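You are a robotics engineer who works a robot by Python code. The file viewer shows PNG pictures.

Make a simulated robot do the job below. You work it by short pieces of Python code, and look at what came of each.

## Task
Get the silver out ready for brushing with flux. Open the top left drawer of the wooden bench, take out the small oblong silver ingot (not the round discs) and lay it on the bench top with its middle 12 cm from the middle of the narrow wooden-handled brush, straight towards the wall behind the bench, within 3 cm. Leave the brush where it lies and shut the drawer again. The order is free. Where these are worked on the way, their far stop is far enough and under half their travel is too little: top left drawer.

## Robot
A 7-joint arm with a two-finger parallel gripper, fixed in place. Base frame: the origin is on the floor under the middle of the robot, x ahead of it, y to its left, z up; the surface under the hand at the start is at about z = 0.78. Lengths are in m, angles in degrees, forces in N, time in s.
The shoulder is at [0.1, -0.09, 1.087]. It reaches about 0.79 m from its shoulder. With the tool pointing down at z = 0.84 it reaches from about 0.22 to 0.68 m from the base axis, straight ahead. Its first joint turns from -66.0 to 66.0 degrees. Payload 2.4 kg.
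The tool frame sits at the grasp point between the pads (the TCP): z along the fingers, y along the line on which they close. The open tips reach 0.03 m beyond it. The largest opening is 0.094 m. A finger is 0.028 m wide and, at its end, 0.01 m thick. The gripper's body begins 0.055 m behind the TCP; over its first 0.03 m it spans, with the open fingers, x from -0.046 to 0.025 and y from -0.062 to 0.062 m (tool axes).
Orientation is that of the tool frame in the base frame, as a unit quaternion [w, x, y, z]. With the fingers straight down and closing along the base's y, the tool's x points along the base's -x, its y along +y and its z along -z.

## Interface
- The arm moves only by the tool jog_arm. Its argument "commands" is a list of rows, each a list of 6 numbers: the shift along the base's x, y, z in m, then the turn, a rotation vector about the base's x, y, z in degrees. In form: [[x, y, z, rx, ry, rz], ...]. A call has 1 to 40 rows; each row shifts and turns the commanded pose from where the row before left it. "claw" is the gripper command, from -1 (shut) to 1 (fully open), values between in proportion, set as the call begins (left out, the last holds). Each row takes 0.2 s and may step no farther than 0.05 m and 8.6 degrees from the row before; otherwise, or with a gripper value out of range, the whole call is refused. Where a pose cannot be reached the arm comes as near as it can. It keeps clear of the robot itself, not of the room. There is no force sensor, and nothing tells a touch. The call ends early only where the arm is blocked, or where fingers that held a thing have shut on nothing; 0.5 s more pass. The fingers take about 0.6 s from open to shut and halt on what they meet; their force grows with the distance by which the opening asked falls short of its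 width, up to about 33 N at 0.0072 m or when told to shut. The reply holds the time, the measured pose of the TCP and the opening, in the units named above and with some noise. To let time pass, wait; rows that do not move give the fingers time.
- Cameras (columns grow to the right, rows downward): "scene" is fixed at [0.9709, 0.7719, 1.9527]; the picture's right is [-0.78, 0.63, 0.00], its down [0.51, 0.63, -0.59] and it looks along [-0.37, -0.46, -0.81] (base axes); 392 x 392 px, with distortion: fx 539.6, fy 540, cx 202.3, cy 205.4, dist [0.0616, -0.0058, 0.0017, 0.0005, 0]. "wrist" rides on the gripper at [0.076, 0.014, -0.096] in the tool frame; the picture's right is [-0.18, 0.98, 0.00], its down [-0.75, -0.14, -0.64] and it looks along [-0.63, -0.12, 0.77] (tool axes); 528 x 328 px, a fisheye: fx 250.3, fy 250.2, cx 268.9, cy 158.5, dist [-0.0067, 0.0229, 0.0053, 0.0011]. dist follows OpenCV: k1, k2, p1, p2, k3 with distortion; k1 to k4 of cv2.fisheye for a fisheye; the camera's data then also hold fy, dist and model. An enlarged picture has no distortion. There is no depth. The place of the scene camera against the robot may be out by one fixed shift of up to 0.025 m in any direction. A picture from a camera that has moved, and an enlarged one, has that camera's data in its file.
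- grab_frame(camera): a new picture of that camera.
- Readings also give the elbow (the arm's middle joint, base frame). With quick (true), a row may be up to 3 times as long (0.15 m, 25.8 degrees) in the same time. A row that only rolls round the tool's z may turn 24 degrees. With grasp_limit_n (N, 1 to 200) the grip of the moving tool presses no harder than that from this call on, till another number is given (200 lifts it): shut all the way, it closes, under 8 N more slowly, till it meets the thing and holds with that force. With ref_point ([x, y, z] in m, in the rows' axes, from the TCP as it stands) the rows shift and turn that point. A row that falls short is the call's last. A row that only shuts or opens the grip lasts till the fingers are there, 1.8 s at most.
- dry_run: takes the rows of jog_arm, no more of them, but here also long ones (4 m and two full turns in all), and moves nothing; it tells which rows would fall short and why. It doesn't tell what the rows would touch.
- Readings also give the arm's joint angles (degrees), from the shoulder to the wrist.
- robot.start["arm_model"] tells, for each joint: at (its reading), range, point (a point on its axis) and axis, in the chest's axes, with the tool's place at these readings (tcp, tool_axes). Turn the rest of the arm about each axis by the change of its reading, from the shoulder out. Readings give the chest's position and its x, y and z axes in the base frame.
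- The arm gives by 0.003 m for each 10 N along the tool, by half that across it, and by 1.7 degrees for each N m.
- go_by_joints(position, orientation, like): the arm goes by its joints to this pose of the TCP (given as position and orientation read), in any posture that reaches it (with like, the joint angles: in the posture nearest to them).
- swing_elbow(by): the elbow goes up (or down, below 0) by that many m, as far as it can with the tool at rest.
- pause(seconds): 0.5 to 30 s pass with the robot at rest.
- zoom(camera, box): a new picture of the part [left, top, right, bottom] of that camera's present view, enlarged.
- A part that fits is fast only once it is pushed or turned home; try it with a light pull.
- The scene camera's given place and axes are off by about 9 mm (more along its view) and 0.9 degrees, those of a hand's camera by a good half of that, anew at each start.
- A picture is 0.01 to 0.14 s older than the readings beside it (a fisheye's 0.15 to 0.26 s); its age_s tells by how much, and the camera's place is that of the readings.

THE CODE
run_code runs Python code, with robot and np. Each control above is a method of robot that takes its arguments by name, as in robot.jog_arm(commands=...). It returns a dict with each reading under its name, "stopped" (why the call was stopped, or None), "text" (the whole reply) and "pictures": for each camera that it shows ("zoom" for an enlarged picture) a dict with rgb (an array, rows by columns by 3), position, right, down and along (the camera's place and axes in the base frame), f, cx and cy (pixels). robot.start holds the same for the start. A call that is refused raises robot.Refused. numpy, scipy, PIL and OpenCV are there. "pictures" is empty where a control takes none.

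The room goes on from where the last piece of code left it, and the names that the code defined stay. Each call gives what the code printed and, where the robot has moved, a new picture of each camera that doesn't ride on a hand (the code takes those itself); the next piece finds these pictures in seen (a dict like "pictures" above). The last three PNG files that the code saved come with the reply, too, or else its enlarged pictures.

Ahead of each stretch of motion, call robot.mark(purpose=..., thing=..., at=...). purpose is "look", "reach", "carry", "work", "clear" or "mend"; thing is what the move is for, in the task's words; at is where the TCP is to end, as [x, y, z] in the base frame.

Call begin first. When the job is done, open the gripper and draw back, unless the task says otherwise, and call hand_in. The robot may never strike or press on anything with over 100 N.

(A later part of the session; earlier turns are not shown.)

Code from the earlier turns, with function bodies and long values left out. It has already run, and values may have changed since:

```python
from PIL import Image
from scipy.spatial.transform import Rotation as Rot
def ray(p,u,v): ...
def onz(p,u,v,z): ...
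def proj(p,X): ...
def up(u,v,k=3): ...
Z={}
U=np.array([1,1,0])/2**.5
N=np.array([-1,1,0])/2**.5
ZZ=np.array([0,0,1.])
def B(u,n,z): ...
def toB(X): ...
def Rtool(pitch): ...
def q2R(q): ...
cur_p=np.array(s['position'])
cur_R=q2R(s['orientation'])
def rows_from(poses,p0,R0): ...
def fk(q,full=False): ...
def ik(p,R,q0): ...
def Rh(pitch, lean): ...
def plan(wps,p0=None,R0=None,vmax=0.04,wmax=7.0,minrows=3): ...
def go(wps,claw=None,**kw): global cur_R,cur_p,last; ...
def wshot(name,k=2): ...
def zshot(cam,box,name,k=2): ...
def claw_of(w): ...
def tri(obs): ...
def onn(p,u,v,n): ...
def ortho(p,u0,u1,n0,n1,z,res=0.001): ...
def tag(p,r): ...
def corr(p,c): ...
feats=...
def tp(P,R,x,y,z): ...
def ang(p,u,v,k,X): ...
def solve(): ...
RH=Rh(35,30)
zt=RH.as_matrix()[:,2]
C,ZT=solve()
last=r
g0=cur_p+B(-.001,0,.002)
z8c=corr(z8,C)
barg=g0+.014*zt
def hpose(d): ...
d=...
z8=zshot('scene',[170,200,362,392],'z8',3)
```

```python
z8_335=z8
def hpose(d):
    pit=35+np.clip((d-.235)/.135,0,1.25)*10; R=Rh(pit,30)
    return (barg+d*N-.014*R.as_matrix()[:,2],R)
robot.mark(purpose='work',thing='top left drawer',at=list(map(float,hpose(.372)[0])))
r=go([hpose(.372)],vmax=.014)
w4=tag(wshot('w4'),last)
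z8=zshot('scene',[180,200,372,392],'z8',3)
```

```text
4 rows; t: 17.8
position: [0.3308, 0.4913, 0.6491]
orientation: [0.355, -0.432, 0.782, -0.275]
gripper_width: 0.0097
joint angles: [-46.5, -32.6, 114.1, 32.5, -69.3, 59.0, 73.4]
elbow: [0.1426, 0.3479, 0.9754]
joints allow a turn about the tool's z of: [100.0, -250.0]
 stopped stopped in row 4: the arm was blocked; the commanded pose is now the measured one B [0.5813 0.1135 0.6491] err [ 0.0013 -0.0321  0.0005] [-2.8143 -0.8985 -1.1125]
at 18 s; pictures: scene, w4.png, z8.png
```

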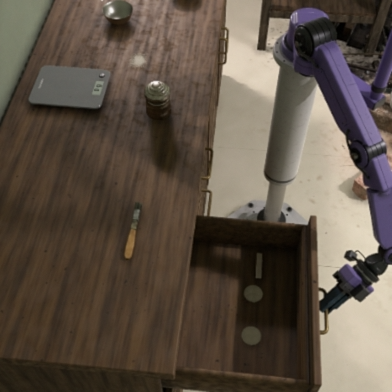

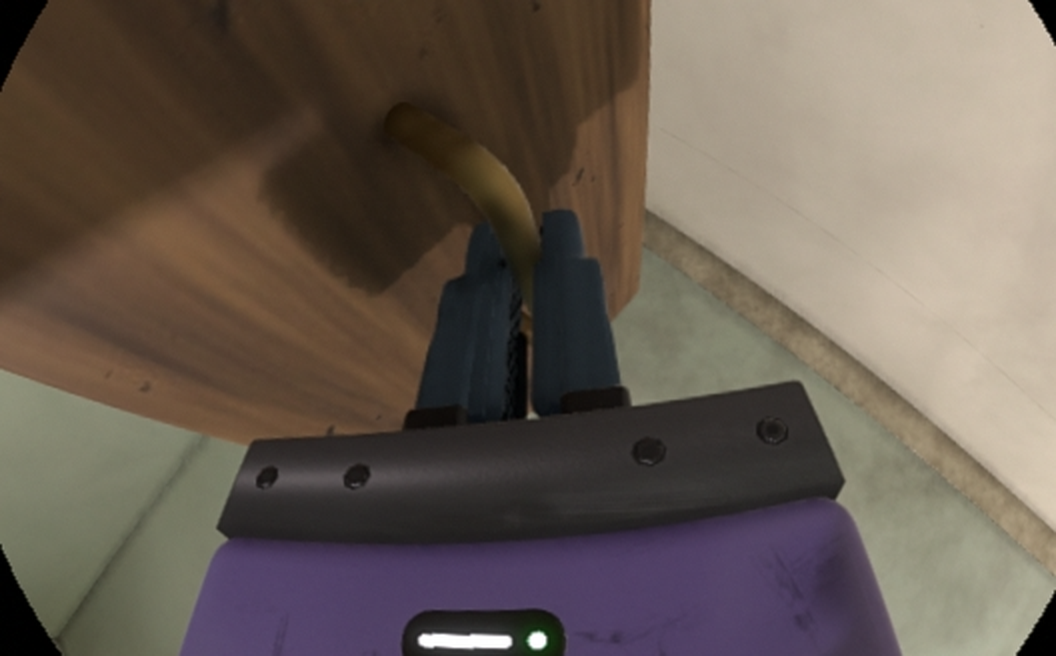

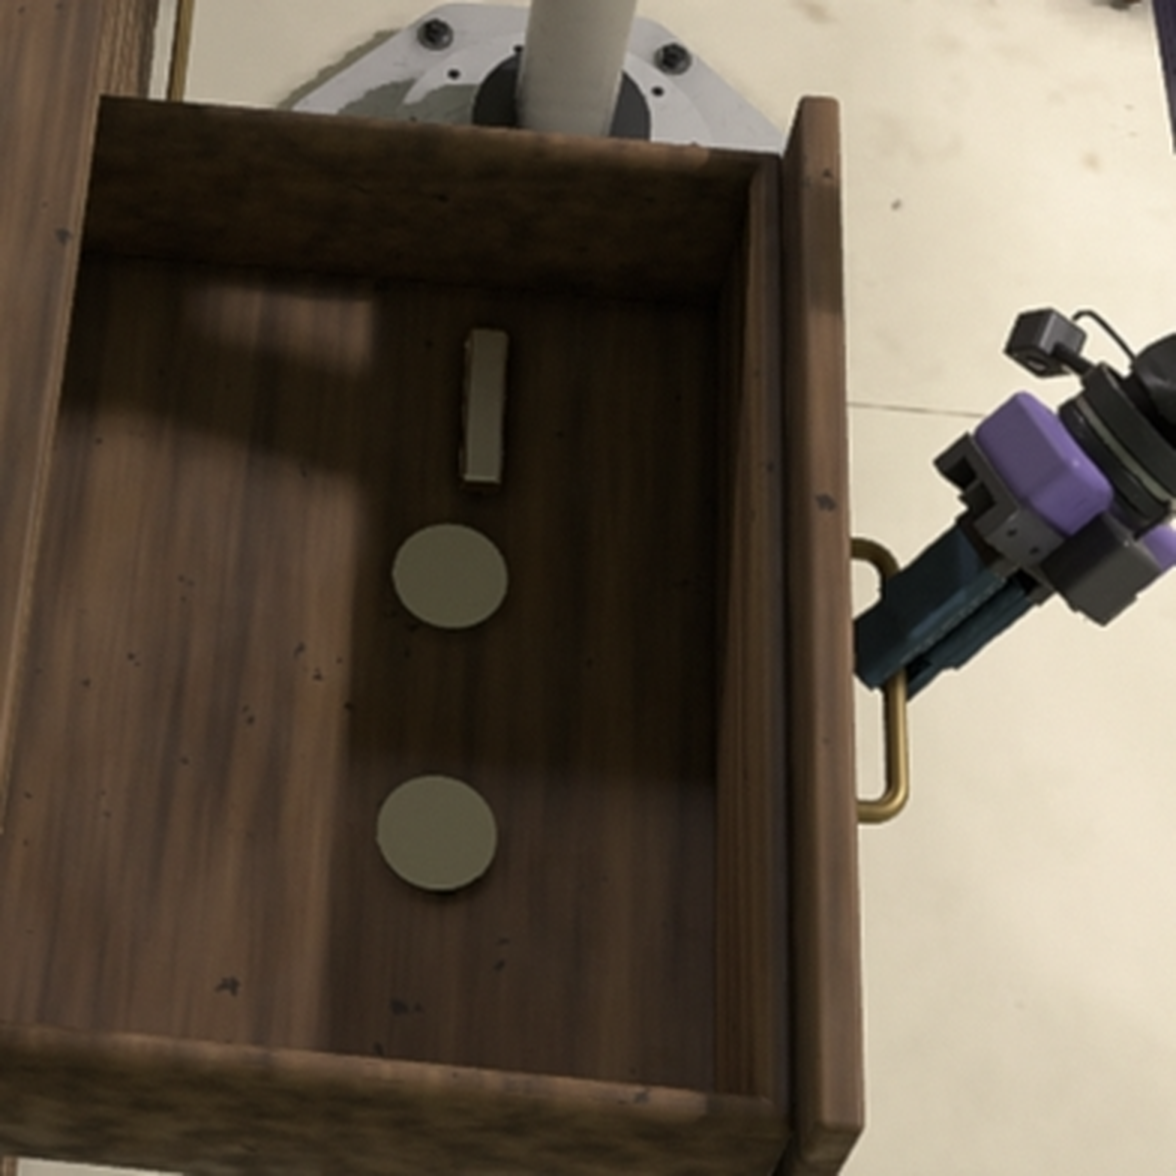

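```python
open_p,open_R=cur_p.copy(),cur_R
zi=robot.zoom(camera='scene',box=[226,238,291,303])['pictures']['zoom']
Image.fromarray((np.clip((zi['rgb']/255.)**.6*1.2,0,1)*255).astype('uint8')).resize((1176,1176),Image.LANCZOS).save('zi.png')
zb=corr(Z['b'],C)
print('brush',[toB(onz(zb,*up(*q,2),z_)) for q,z_ in [((430,122),.787),((316,680),.783)]])
zc=corr(z8,C)
for zf in (.59,.60,.61): print(zf,'ingot',np.mean([toB(onz(zc,*up(*q,3),zf+.01)) for q in [(472,330),(505,331),(501,482),(466,481)]],0),np.mean([toB(onz(z8c,*up(*q,3),zf+.01)) for q in [(344,261),(379,262),(364,421),(328,420)]],0))
def boxpts(lo,hi,k=4):
    return np.array(np.meshgrid(*[np.linspace(a,b,k) for a,b in zip(lo,hi)])).reshape(3,-1).T
def gpts(w):
    return {'fing':np.vstack([boxpts((-.014,w/2,-.055),(.014,w/2+.012,.03)),boxpts((-.014,-w/2-.012,-.055),(.014,-w/2,.03))]),
     'body':boxpts((-.046,-.062,-.11),(.025,.062,-.055),6),'wrist':boxpts((-.045,-.045,-.24),(.045,.045,-.11),5),'cam':boxpts((.058,-.008,-.13),(.11,.04,-.082))}
OB={'front':((.375,.045,.535),(.825,.068,.74)),'wallR':((.382,-.27,.55),(.402,.045,.72)),'wallL':((.80,-.27,.55),(.82,.045,.72)),'wallF':((.38,.028,.55),(.82,.045,.72)),'top':((-.6,-.86,.744),(.85,-.25,.777)),'brush':((.39,-.425,.77),(.58,-.395,.80))}
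def clear(poses,w,obs=None):
    out={}
    for p,R in poses:
        for g,P in gpts(w).items():
            X=R.apply(P)+p; X=np.c_[X@U,X@N,X[:,2]]
            for o,(lo,hi) in (obs or OB).items():
                d=np.linalg.norm(np.maximum(0,np.maximum(np.array(lo)-X,X-np.array(hi))),axis=1).min()
                out[g,o]=min(out.get((g,o),9),d)
    return {k:round(float(v),3) for k,v in out.items() if v<.045}
RG=Rh(90,-20); zg=RG.as_matrix()[:,2]
ing=B(.47,-.07,.605)
hov=ing-.10*zg
wps=[(cur_p-.04*cur_R.as_matrix()[:,2],cur_R),(B(.54,.135,.77),Rh(55,20)),(B(.525,.04,.825),Rh(78,0)),(B(.52,-.055,.775),Rh(88,-16)),(hov,RG)]
poses,rows=plan(wps,vmax=.035)
print(len(rows),robot.dry_run(commands=rows)['text'],clear(poses[2:],.024),clear([(ing-.027*zg,RG)],.05))
for yaw in (90,105,120):
    RP=Rot.from_euler('z',yaw,degrees=True)*RG; zp=RP.as_matrix()[:,2]; t=B(.485,-.53,.782)-.027*zp
    print(yaw,robot.dry_run(commands=rows_from(wps+[(ing-.027*zg,RG),(B(.5,-.08,.84),RG),(B(.48,-.3,.9),RP),(t+.04*ZZ,RP),(t,RP),(t-.01*N,RP),(t-.02*N,RP),(t-.03*N,RP)],cur_p,cur_R))['text'])
```

```text
brush [array([ 0.4165, -0.3998,  0.787 ]), array([ 0.5854, -0.3996,  0.783 ])]
0.59 ingot [ 0.4645 -0.0685  0.6   ] [ 0.4645 -0.1951  0.6   ]
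0.6 ingot [ 0.4702 -0.0692  0.61  ] [ 0.4702 -0.1948  0.61  ]
0.61 ingot [ 0.4759 -0.0698  0.62  ] [ 0.4759 -0.1945  0.62  ]
16 every row is in reach {('fing', 'front'): 0.03, ('body', 'wallF'): 0.039} {('body', 'wallF'): 0.036, ('cam', 'wallR'): 0.025}
90 every row is in reach
105 every row is in reach
120 every row is in reach
at 18 s; pictures: scene, zi.png
```

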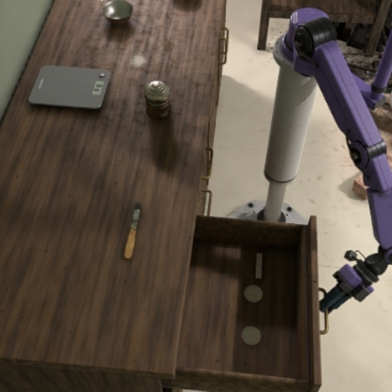

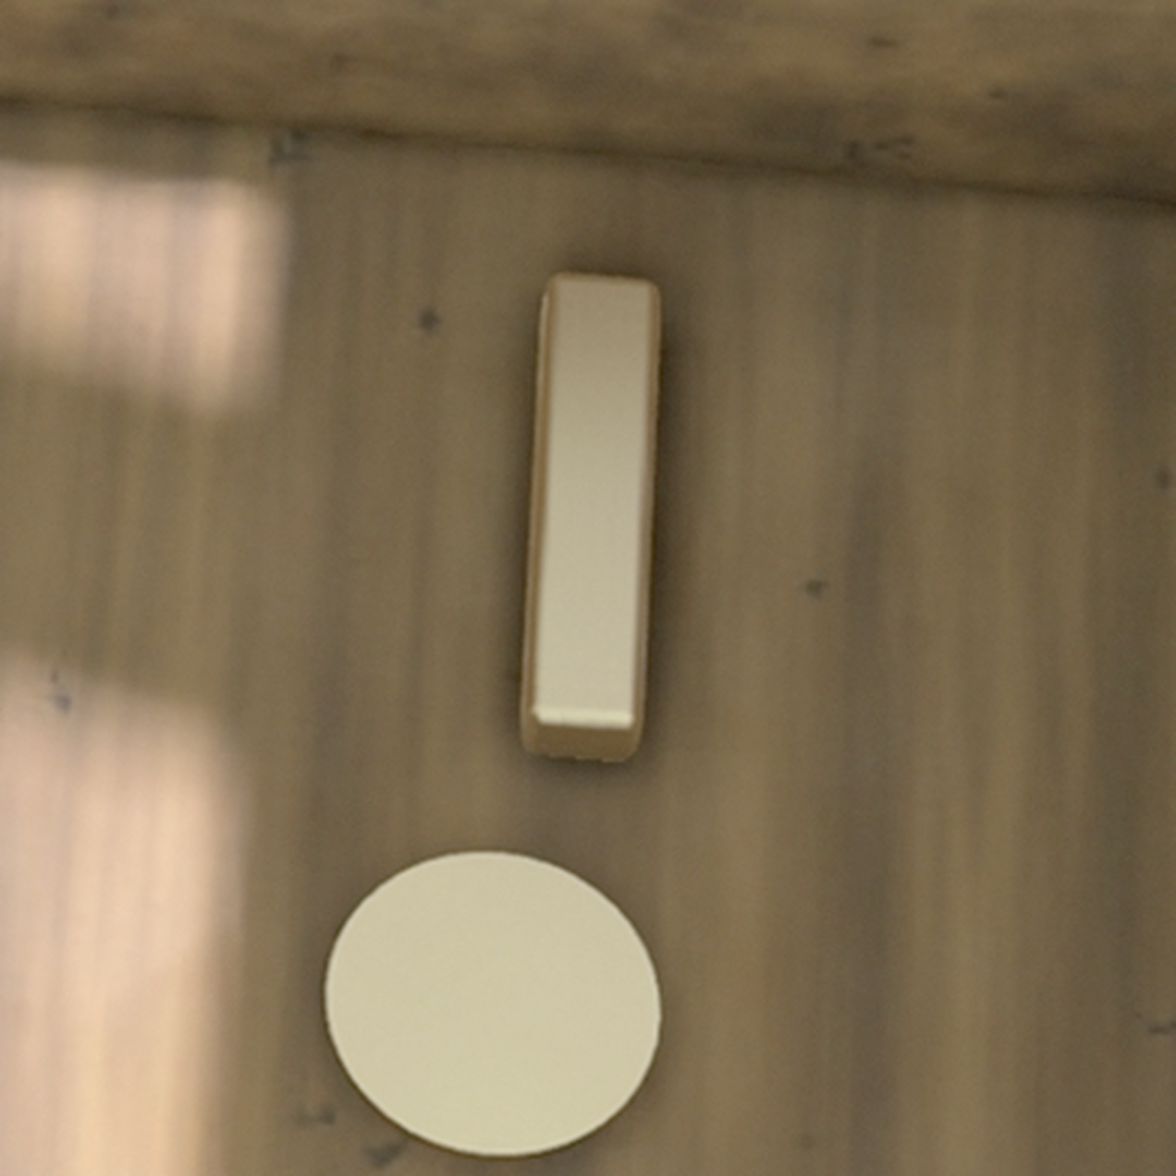

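```python
robot.mark(purpose='clear',thing='top left drawer handle',at=list(map(float,cur_p)))
r=robot.jog_arm(commands=[[0]*6],claw=claw_of(.026)); print(r['gripper_width'],r['stopped'],toB(np.array(r['position'])))
assert r['gripper_width']>.02
robot.mark(purpose='reach',thing='silver ingot',at=list(map(float,hov)))
r=go(wps,vmax=.035)
w5=tag(wshot('w5'),last)
z9=tag(zshot('wrist',[170,0,350,180],'z9'),last)
z10=zshot('scene',[200,170,330,300],'z10',3)
```

```text
0.0255 None [0.5814 0.114  0.6486]
16 rows; t: 22.2
position: [0.4046, 0.3071, 0.6984]
orientation: [-0.16, -0.372, 0.912, -0.069]
gripper_width: 0.0255
joint angles: [-18.9, -25.0, 88.1, 61.5, -0.8, 50.4, 0.0]
elbow: [0.3356, 0.2454, 1.102]
joints allow a turn about the tool's z of: [170.0, -170.0]
 stopped None B [ 0.5032 -0.0689  0.6984] err [-0.001   0.0011 -0.0006] [-0.3201 -0.2315 -0.5506]
at 22 s; pictures: scene, w5.png, z9.png, z10.png
```

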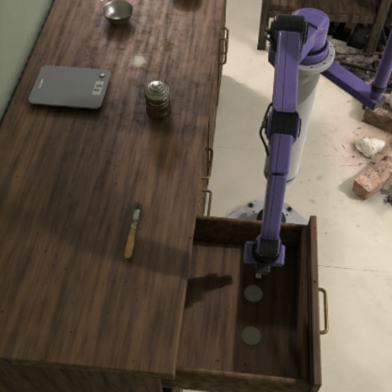

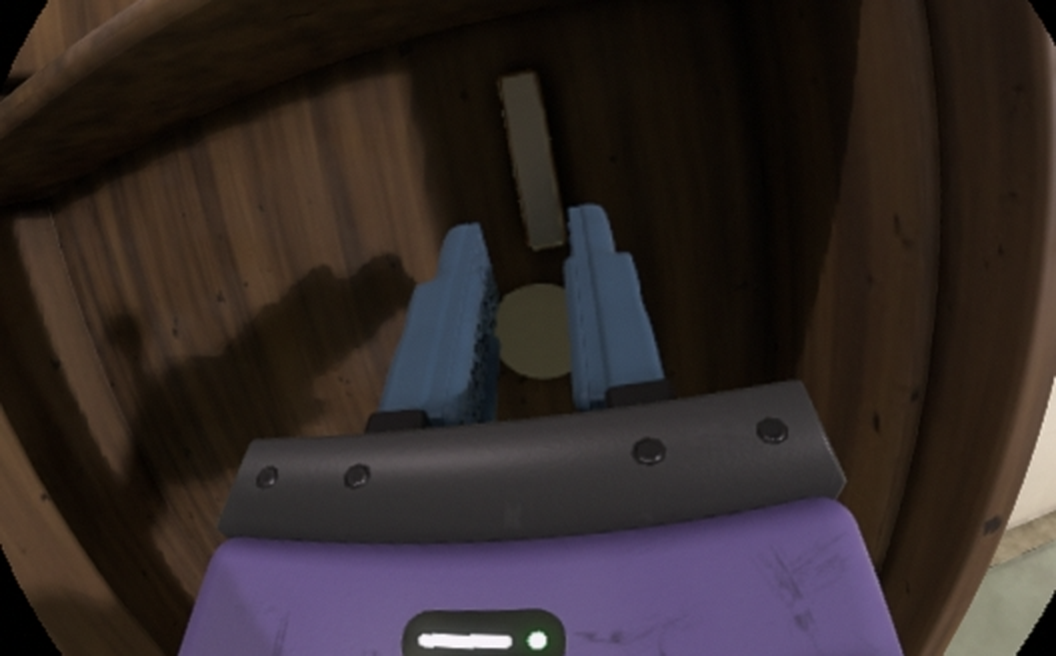

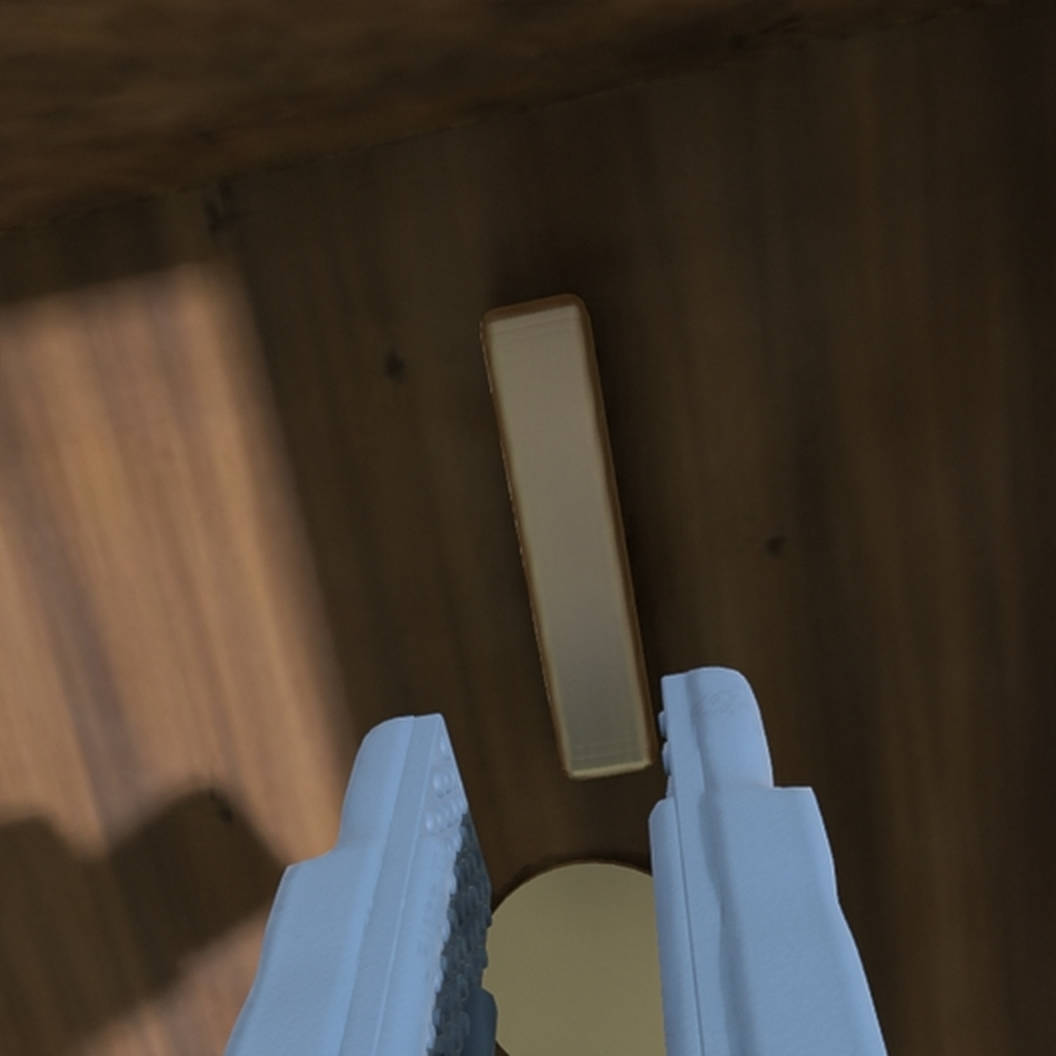

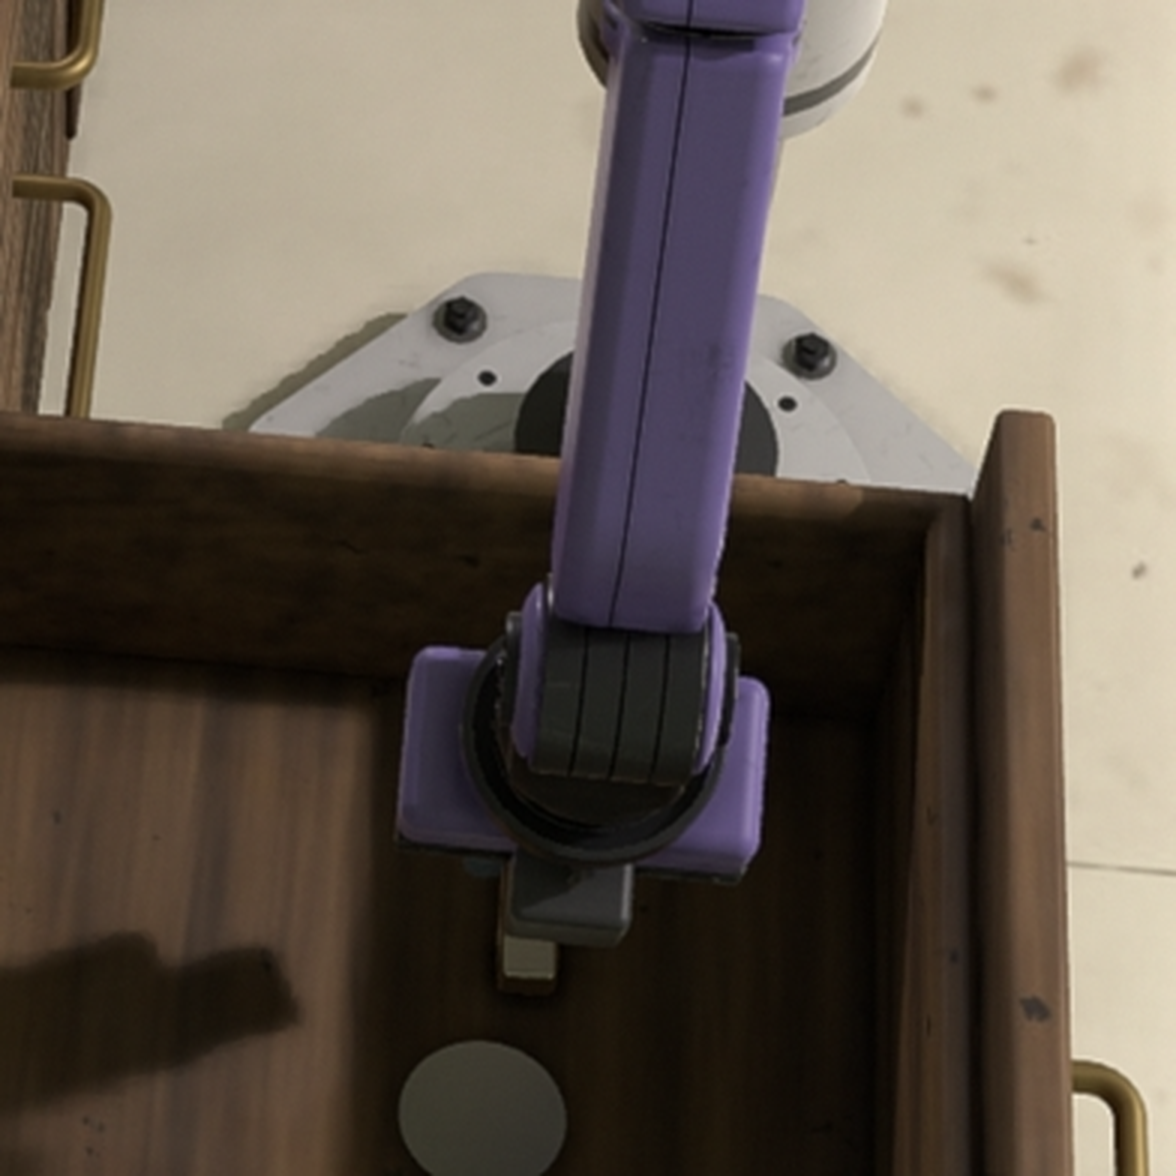

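```python
new={'f1':[(z9,395,367,2),(zi,429,321,3)],'f2':[(z9,775,545,2),(zi,814,587,3)],'f3':[(z9,220,210,2),(zi,287,152,3)],'f4':[(z9,224,813,2),(zi,62,699,3)],
'i1':[(z9,491,323,2),(zi,560,279,3)],'i2':[(z9,576,305,2),(zi,650,283,3)],'i3':[(z9,571,773,2),(zi,538,714,3)],'i4':[(z9,647,763,2),(zi,632,719,3)]}
for n,o in new.items(): print(n,tri([(corr(p,C),*up(u,v,k)) for p,u,v,k in o])); feats[n]=(0,o)
C,ZT=solve()
for n,o in new.items(): print(n,tri([(corr(p,C),*up(u,v,k)) for p,u,v,k in o]))
```

```text
f1 (array([ 0.4309, -0.0949,  0.5911]), [0.0009, 0.0009])
f2 (array([ 0.4721, -0.0332,  0.592 ]), [0.0007, 0.0007])
f3 (array([ 0.4013, -0.1193,  0.5895]), [0.0007, 0.0007])
f4 (array([ 0.5037, -0.1474,  0.5907]), [0.001, 0.001])
i1 (array([ 0.4295, -0.0753,  0.6053]), [0.001, 0.001])
i2 (array([ 0.4299, -0.0613,  0.6074]), [0.0011, 0.0011])
i3 (array([ 0.5048, -0.0754,  0.603 ]), [0.0007, 0.0007])
i4 (array([ 0.505 , -0.0613,  0.6046]), [0.0006, 0.0006])
cost 31.28431603402706 205 
scene [-0.0008 -0.0174 -0.0168] [ 0.6903 -0.4176 -0.0946] 
wrist [ 0.0022  0.0019 -0.0061] [ 0.0399  0.95   -0.4553] [0.7767 0.0124 0.0297 0.0395]
C [ 0.1749 -0.3912  0.7768] [0.0013 0.0013 0.0015]
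D [ 0.2549 -0.2757  0.7768] [0.0013 0.0013 0.0015]
btn [-0.0439 -0.5943  0.7986] [0.002  0.0043 0.0041]
pow [-0.1513 -0.5018  0.7767] [0.0022 0.0029 0.0015]
zero [ 0.0192 -0.5979  0.7956] [0.0019 0.0034 0.0035]
jar [ 0.0716 -0.398   0.8858] [0.0011 0.0022 0.0035]
cor [ 0.8478 -0.2498  0.7766] [0.0017 0.0016 0.0015]
cor2 [ 0.8491 -0.2508  0.7447] [0.0018 0.0016 0.0021]
bf [ 0.6559 -0.2368  0.6378] [0.0016 0.0009 0.001 ]
bn [ 0.5431 -0.2393  0.6378] [0.0016 0.0007 0.0009]
k1 [ 0.6375 -0.2786  0.5729] [0.0078 0.0014 0.0041]
k2 [ 0.6617 -0.2793  0.5041] [0.0102 0.0022 0.0075]
k3 [ 0.6316 -0.2745  0.7229] [0.0047 0.0011 0.001 ]
k4 [ 0.6337 -0.2769  0.6277] [0.0063 0.0012 0.0021]
k5 [ 0.712  -0.2773  0.546 ] [0.0099 0.003  0.0052]
f1 [ 0.4312 -0.0945  0.5914] [0.001  0.0016 0.005 ]
f2 [ 0.4721 -0.0326  0.5913] [0.001  0.0009 0.0043]
f3 [ 0.4018 -0.1189  0.5906] [0.0011 0.0022 0.0052]
f4 [ 0.504  -0.1471  0.5911] [0.0011 0.0012 0.0032]
i1 [ 0.4297 -0.0748  0.6054] [0.0011 0.0015 0.0053]
i2 [ 0.4299 -0.0607  0.6072] [0.0013 0.0014 0.0056]
i3 [ 0.505 -0.075  0.603] [0.0009 0.0009 0.0034]
i4 [ 0.5052 -0.0608  0.6045] [0.0009 0.0009 0.0034]
f1 (array([ 0.4311, -0.0946,  0.5915]), [0.0004, 0.0004])
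f2 (array([ 0.4721, -0.0327,  0.5913]), [0.0002, 0.0002])
f3 (array([ 0.4017, -0.119 ,  0.5906]), [0.0002, 0.0002])
f4 (array([ 0.5039, -0.1473,  0.5911]), [0.0005, 0.0005])
i1 (array([ 0.4296, -0.075 ,  0.6055]), [0.0005, 0.0005])
i2 (array([ 0.4299, -0.0609,  0.6073]), [0.0006, 0.0006])
i3 (array([ 0.505 , -0.0751,  0.603 ]), [0.0001, 0.0001])
i4 (array([ 0.5051, -0.0609,  0.6045]), [0.0001, 0.0001])
at 22 s; pictures: none, as the robot has not moved
```

```python
tip=B(.4635,-.0685,.5978)
gp=tip-.03*zg
print(clear([(gp,RG)],.045))
robot.mark(purpose='reach',thing='silver ingot',at=list(map(float,gp)))
r=go([(gp,RG)],claw=claw_of(.045),vmax=.014)
w6=tag(wshot('w6'),last)
z11=tag(zshot('wrist',[180,40,350,210],'z11'),last)
```

```text
{('body', 'wallF'): 0.034, ('cam', 'wallR'): 0.019}
7 rows; t: 24.1
position: [0.3821, 0.2856, 0.627]
orientation: [-0.158, -0.373, 0.912, -0.068]
gripper_width: 0.0448
joint angles: [-20.0, -23.6, 99.3, 56.2, -1.0, 44.4, 0.0]
elbow: [0.3292, 0.241, 1.0464]
joints allow a turn about the tool's z of: [170.0, -170.0]
 stopped None B [ 0.4721 -0.0682  0.627 ] err [-0.0016  0.0003  0.001 ] [-0.1111 -0.3892 -0.4495]
at 24 s; pictures: scene, w6.png, z11.png
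```

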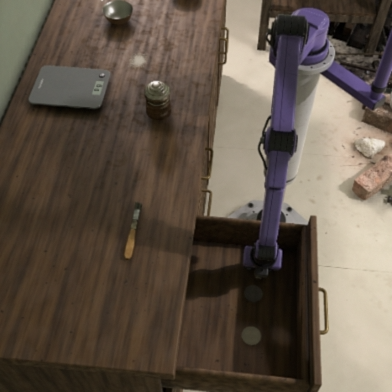

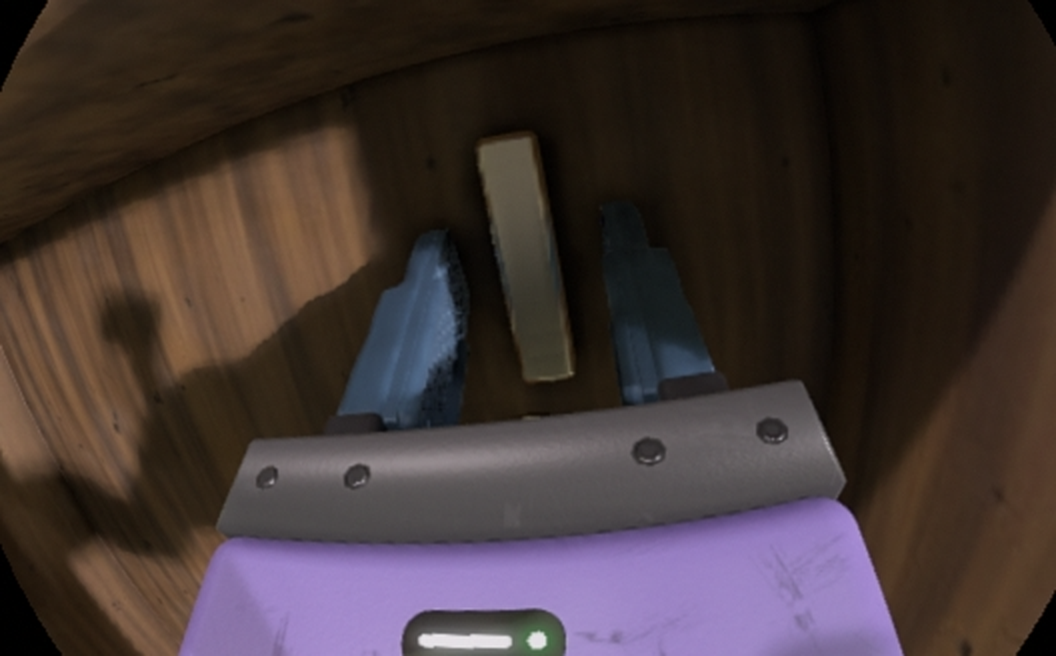

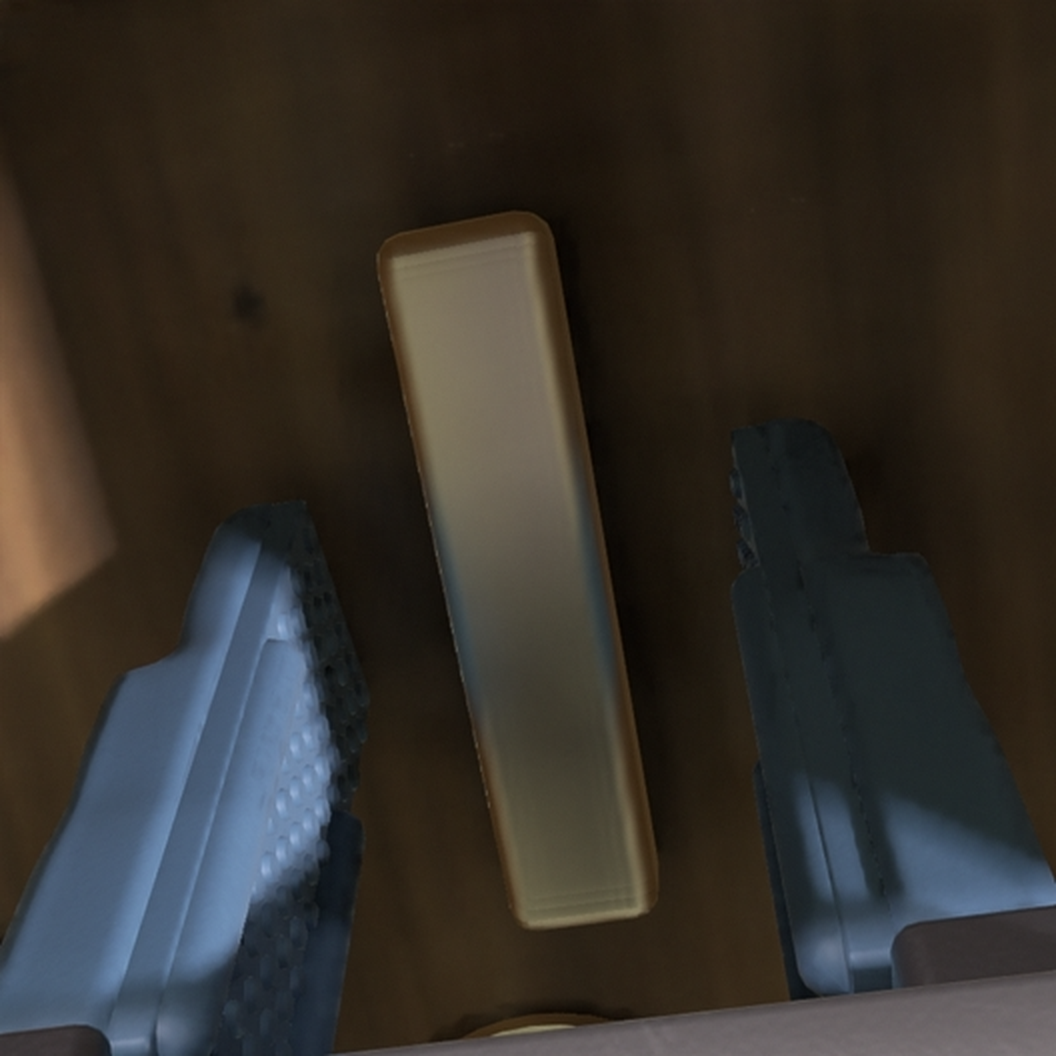

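```python
for n,q in dict(f1=(247,303),i1=(395,262),i2=(535,235),i3=(524,918),i4=(642,905)).items(): feats[n][1].append((z11,*q,2))
for zt_ in (.598,.601,.604,.607):
    a=[onz(corr(z9,C),*up(*q,2),zt_) for q in [(533,314),(609,768)]]; b=[onz(corr(z11,C),*up(*q,2),zt_) for q in [(465,248),(583,912)]]
    print(zt_,np.linalg.norm(a[0]-a[1]),np.linalg.norm(b[0]-b[1]),toB(np.mean(a,0)),toB(np.mean(b,0)))
for n in ('f1','i1','i2','i3','i4'): print(n,tri([(corr(p,C),*up(u,v,k)) for p,u,v,k in feats[n][1]]))
print('tips',[toB(tp(np.array(last['position']),q2R(last['orientation']),x,0,.03)) for x in (-.0124,.0124)])
```

```text
0.598 0.07764075807736125 0.07713672518453148 [ 0.4674 -0.0682  0.598 ] [ 0.4665 -0.069   0.598 ]
0.601 0.07660042677951903 0.07560616984165877 [ 0.4673 -0.068   0.601 ] [ 0.4658 -0.0686  0.601 ]
0.604 0.07556009548167686 0.074075614498786 [ 0.4673 -0.0677  0.604 ] [ 0.4652 -0.0682  0.604 ]
0.607 0.07451976418383462 0.07254505915591326 [ 0.4672 -0.0675  0.607 ] [ 0.4645 -0.0678  0.607 ]
f1 (array([ 0.43  , -0.0949,  0.5896]), [0.001, 0.0002, 0.0009])
i1 (array([ 0.4287, -0.0751,  0.6038]), [0.0009, 0.0004, 0.0005])
i2 (array([ 0.4287, -0.0609,  0.605 ]), [0.001, 0.0006, 0.0006])
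i3 (array([ 0.5043, -0.0755,  0.6012]), [0.0011, 0.0004, 0.0011])
i4 (array([ 0.5043, -0.0612,  0.6022]), [0.0013, 0.0005, 0.0012])
tips [array([ 0.4736, -0.0684,  0.5946]), array([ 0.4503, -0.0682,  0.603 ])]
at 24 s; pictures: none, as the robot has not moved
```

```python
gp=gp+B(0,0,-.004)
robot.mark(purpose='reach',thing='silver ingot',at=list(map(float,gp)))
r=robot.jog_arm(commands=[[0,0,-.004,0,0,0]]+[[0]*6]*4,claw=-1,grasp_limit_n=25); cur_p=gp.copy(); last=r
print(r['text'],r['stopped'],toB(np.array(r['position'])),toB(np.array(r['position'])-cur_p))
grasp_meas=np.array(r['position']); grasp_R=q2R(r['orientation'])
z12=tag(zshot('wrist',[180,40,350,210],'z12'),last)
```

```text
t: 25.4
position: [0.3819, 0.2879, 0.6246]
orientation: [-0.161, -0.374, 0.911, -0.068]
gripper_width: 0.0177
joint angles: [-20.3, -23.3, 100.0, 55.0, -0.7, 45.1, -0.4]
elbow: [0.3297, 0.2413, 1.043]
joints allow a turn about the tool's z of: [170.0, -170.0]
chest position: [-0.0001, 0.0002, 1.1183]
chest axes: [[1.0, 0.0, 0.0001], [0.0, 1.0, 0.0], [-0.0001, 0.0, 1.0]] None [ 0.4736 -0.0665  0.6246] [-0.0001  0.002   0.0026]
at 25 s; pictures: scene, z12.png
```

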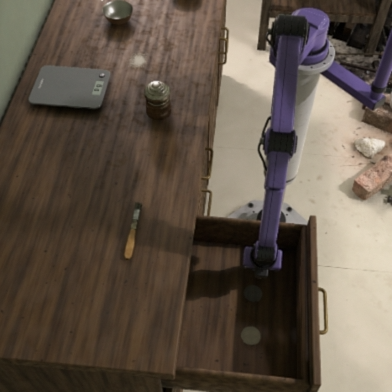

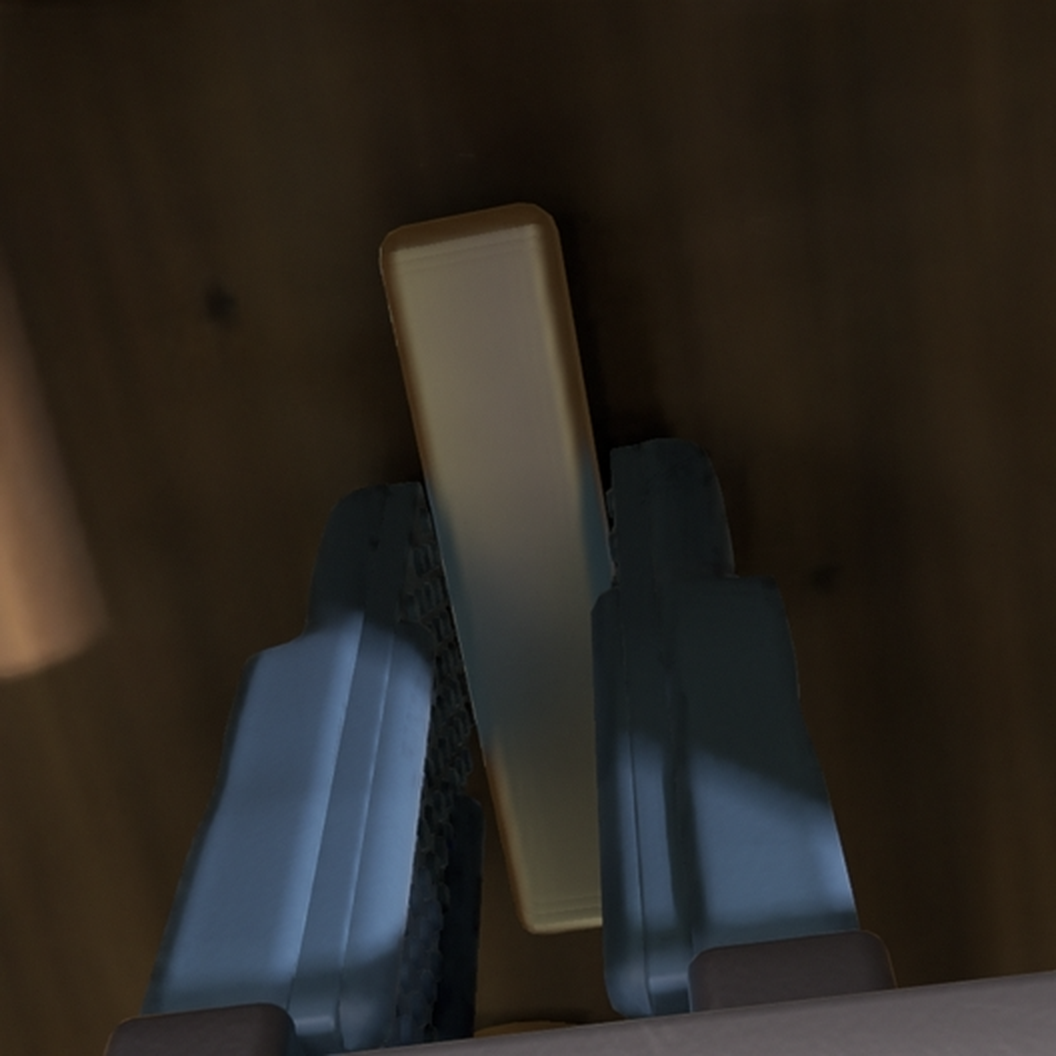

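```python
zb=corr(Z['b'],C)
bm=np.mean([toB(onz(zb,*up(*q,2),z_)) for q,z_ in [((430,122),.787),((316,680),.783)]],0); print(bm)
def RY(y): return Rot.from_euler('z',y,degrees=True)*RG
RP=RY(90)
pl=B(bm[0],bm[1]-.12+.007,.810)
wps=[(B(.492,-.07,.70),RG),(B(.50,-.11,.83),RY(8)),(B(.50,-.27,.885),RY(45)),(B(.50,-.46,.872),RY(85)),(pl+.022*ZZ,RP)]
poses,rows=plan(wps,vmax=.032)
cl=clear(poses,.018); print(len(rows),cl)
assert min(cl.values())>.012
robot.mark(purpose='carry',thing='silver ingot',at=list(map(float,pl)))
r=go(wps,vmax=.032)
w7=tag(wshot('w7'),last)
z13=tag(zshot('wrist',[180,40,350,210],'z13'),last)
z14=zshot('scene',[40,155,170,285],'z14',3)
```

```text
[ 0.5001 -0.3999  0.785 ]
23 {('fing', 'top'): 0.022, ('fing', 'brush'): 0.043, ('body', 'wallF'): 0.035, ('cam', 'wallR'): 0.024}
23 rows; t: 30.3
position: [0.7174, -0.0085, 0.8324]
orientation: [0.065, 0.907, -0.383, 0.16]
gripper_width: 0.0177
joint angles: [4.9, -10.5, 82.7, 37.6, -20.6, 48.6, -116.5]
elbow: [0.4221, 0.0196, 1.1293]
joints allow a turn about the tool's z of: [300.0, -50.0]
 stopped None B [ 0.5013 -0.5133  0.8324] err [ 0.0012 -0.0004  0.0004] [ 0.2611 -0.1169 -0.7389]
at 30 s; pictures: scene, w7.png, z13.png, z14.png
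```

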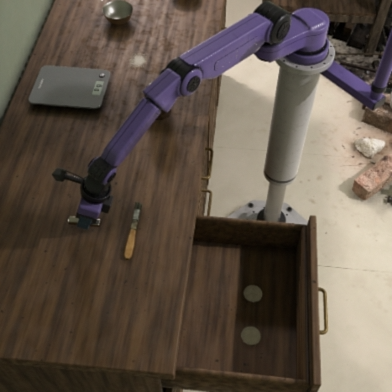

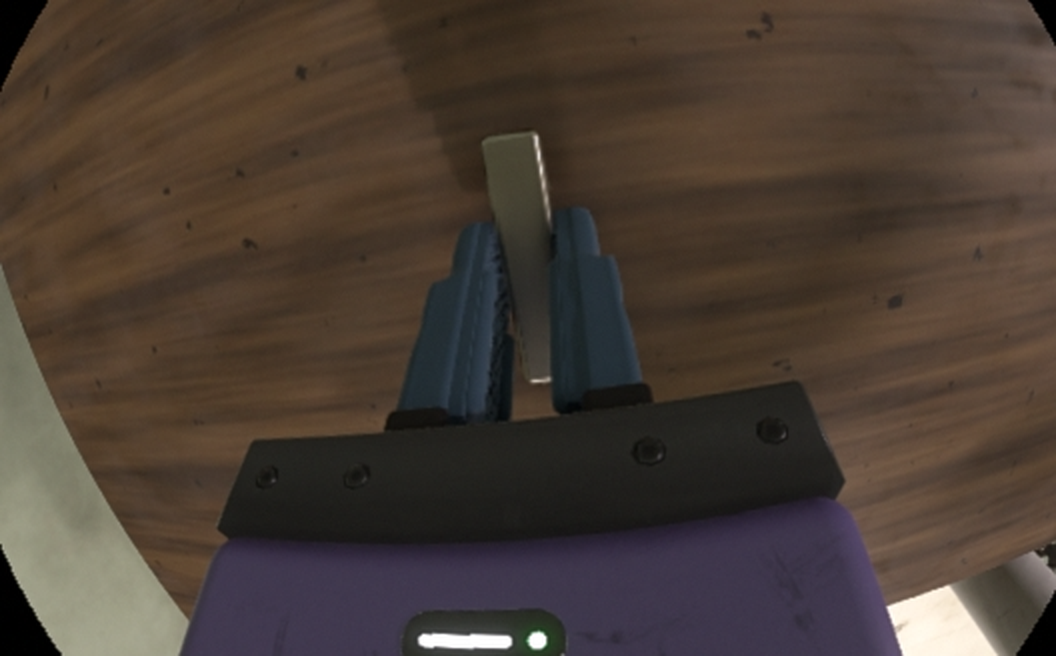

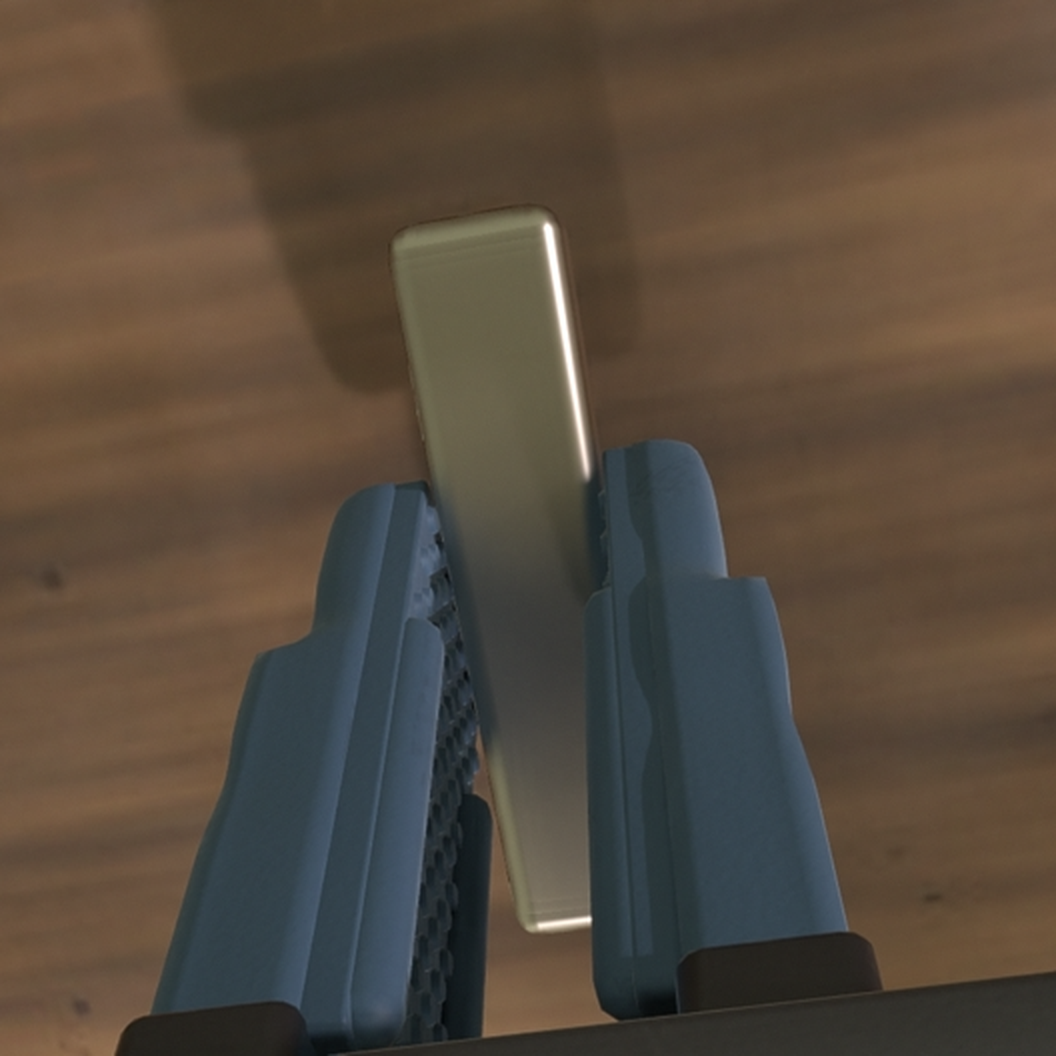

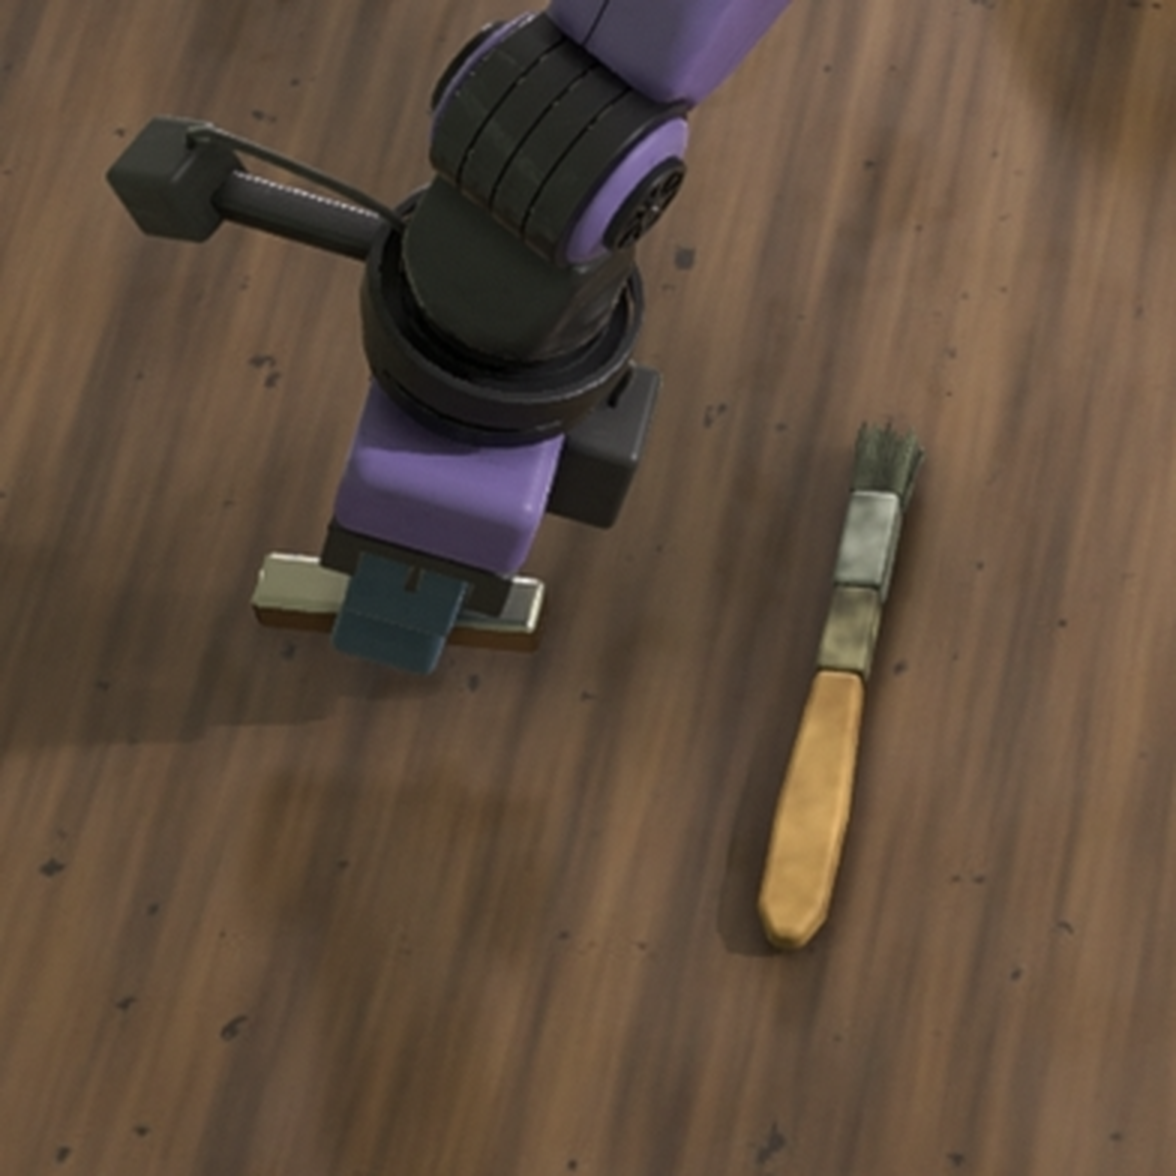

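```python
new={'t1':[(w7,895,301,2),(z14,685,258,3)],'t2':[(w7,301,72,2),(z14,52,867,3)],'t3':[(w7,249,243,2),(z14,233,1026,3)],'t4':[(w7,783,364,2),(z14,713,414,3)],'t5':[(w7,754,34,2),(z14,272,379,3)],'t6':[(w7,166,191,2),(z14,63,1154,3)]}
for n,o in new.items(): print(n,tri([(corr(p,C),*up(u,v,k)) for p,u,v,k in o]))
zc=corr(z14,C)
print('ingot',np.mean([toB(onz(zc,*up(*q,3),.8324-.0326+.012)) for q in [(268,553),(545,580),(533,632),(252,607)]],0))
print('brush',[toB(onz(zc,*up(*q,3),z_)) for q,z_ in [((890,432),.787),((789,945),.783)]])
```

```text
t1 (array([ 0.3532, -0.4745,  0.7767]), [0.0008, 0.0008])
t2 (array([ 0.5791, -0.6045,  0.7787]), [0.0008, 0.0008])
t3 (array([ 0.622 , -0.5434,  0.7786]), [0.0005, 0.0005])
t4 (array([ 0.4093, -0.4551,  0.7775]), [0.0006, 0.0006])
t5 (array([ 0.413 , -0.5842,  0.7826]), [0.0002, 0.0002])
t6 (array([ 0.664 , -0.5782,  0.7784]), [0.0008, 0.0008])
ingot [ 0.5017 -0.5206  0.8118]
brush [array([ 0.4162, -0.4005,  0.787 ]), array([ 0.5846, -0.3994,  0.783 ])]
at 30 s; pictures: none, as the robot has not moved
```

```python
robot.mark(purpose='carry',thing='silver ingot',at=list(map(float,pl)))
r=go([(pl,RP)],vmax=.008)
z13=tag(zshot('wrist',[180,40,350,210],'z13'),last)
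z15=zshot('scene',[55,195,120,260],'z15',2)
```

```text
4 rows; t: 31.4
position: [0.7145, -0.0091, 0.8143]
orientation: [0.067, 0.907, -0.383, 0.161]
gripper_width: 0.0177
joint angles: [4.3, -9.7, 86.0, 34.8, -20.8, 48.1, -116.4]
elbow: [0.4253, 0.017, 1.1146]
joints allow a turn about the tool's z of: [300.0, -50.0]
 stopped None B [ 0.4988 -0.5117  0.8143] err [-0.0013  0.0012  0.0043] [ 0.0093 -0.1348 -0.7678]
at 31 s; pictures: scene, z13.png, z15.png
```

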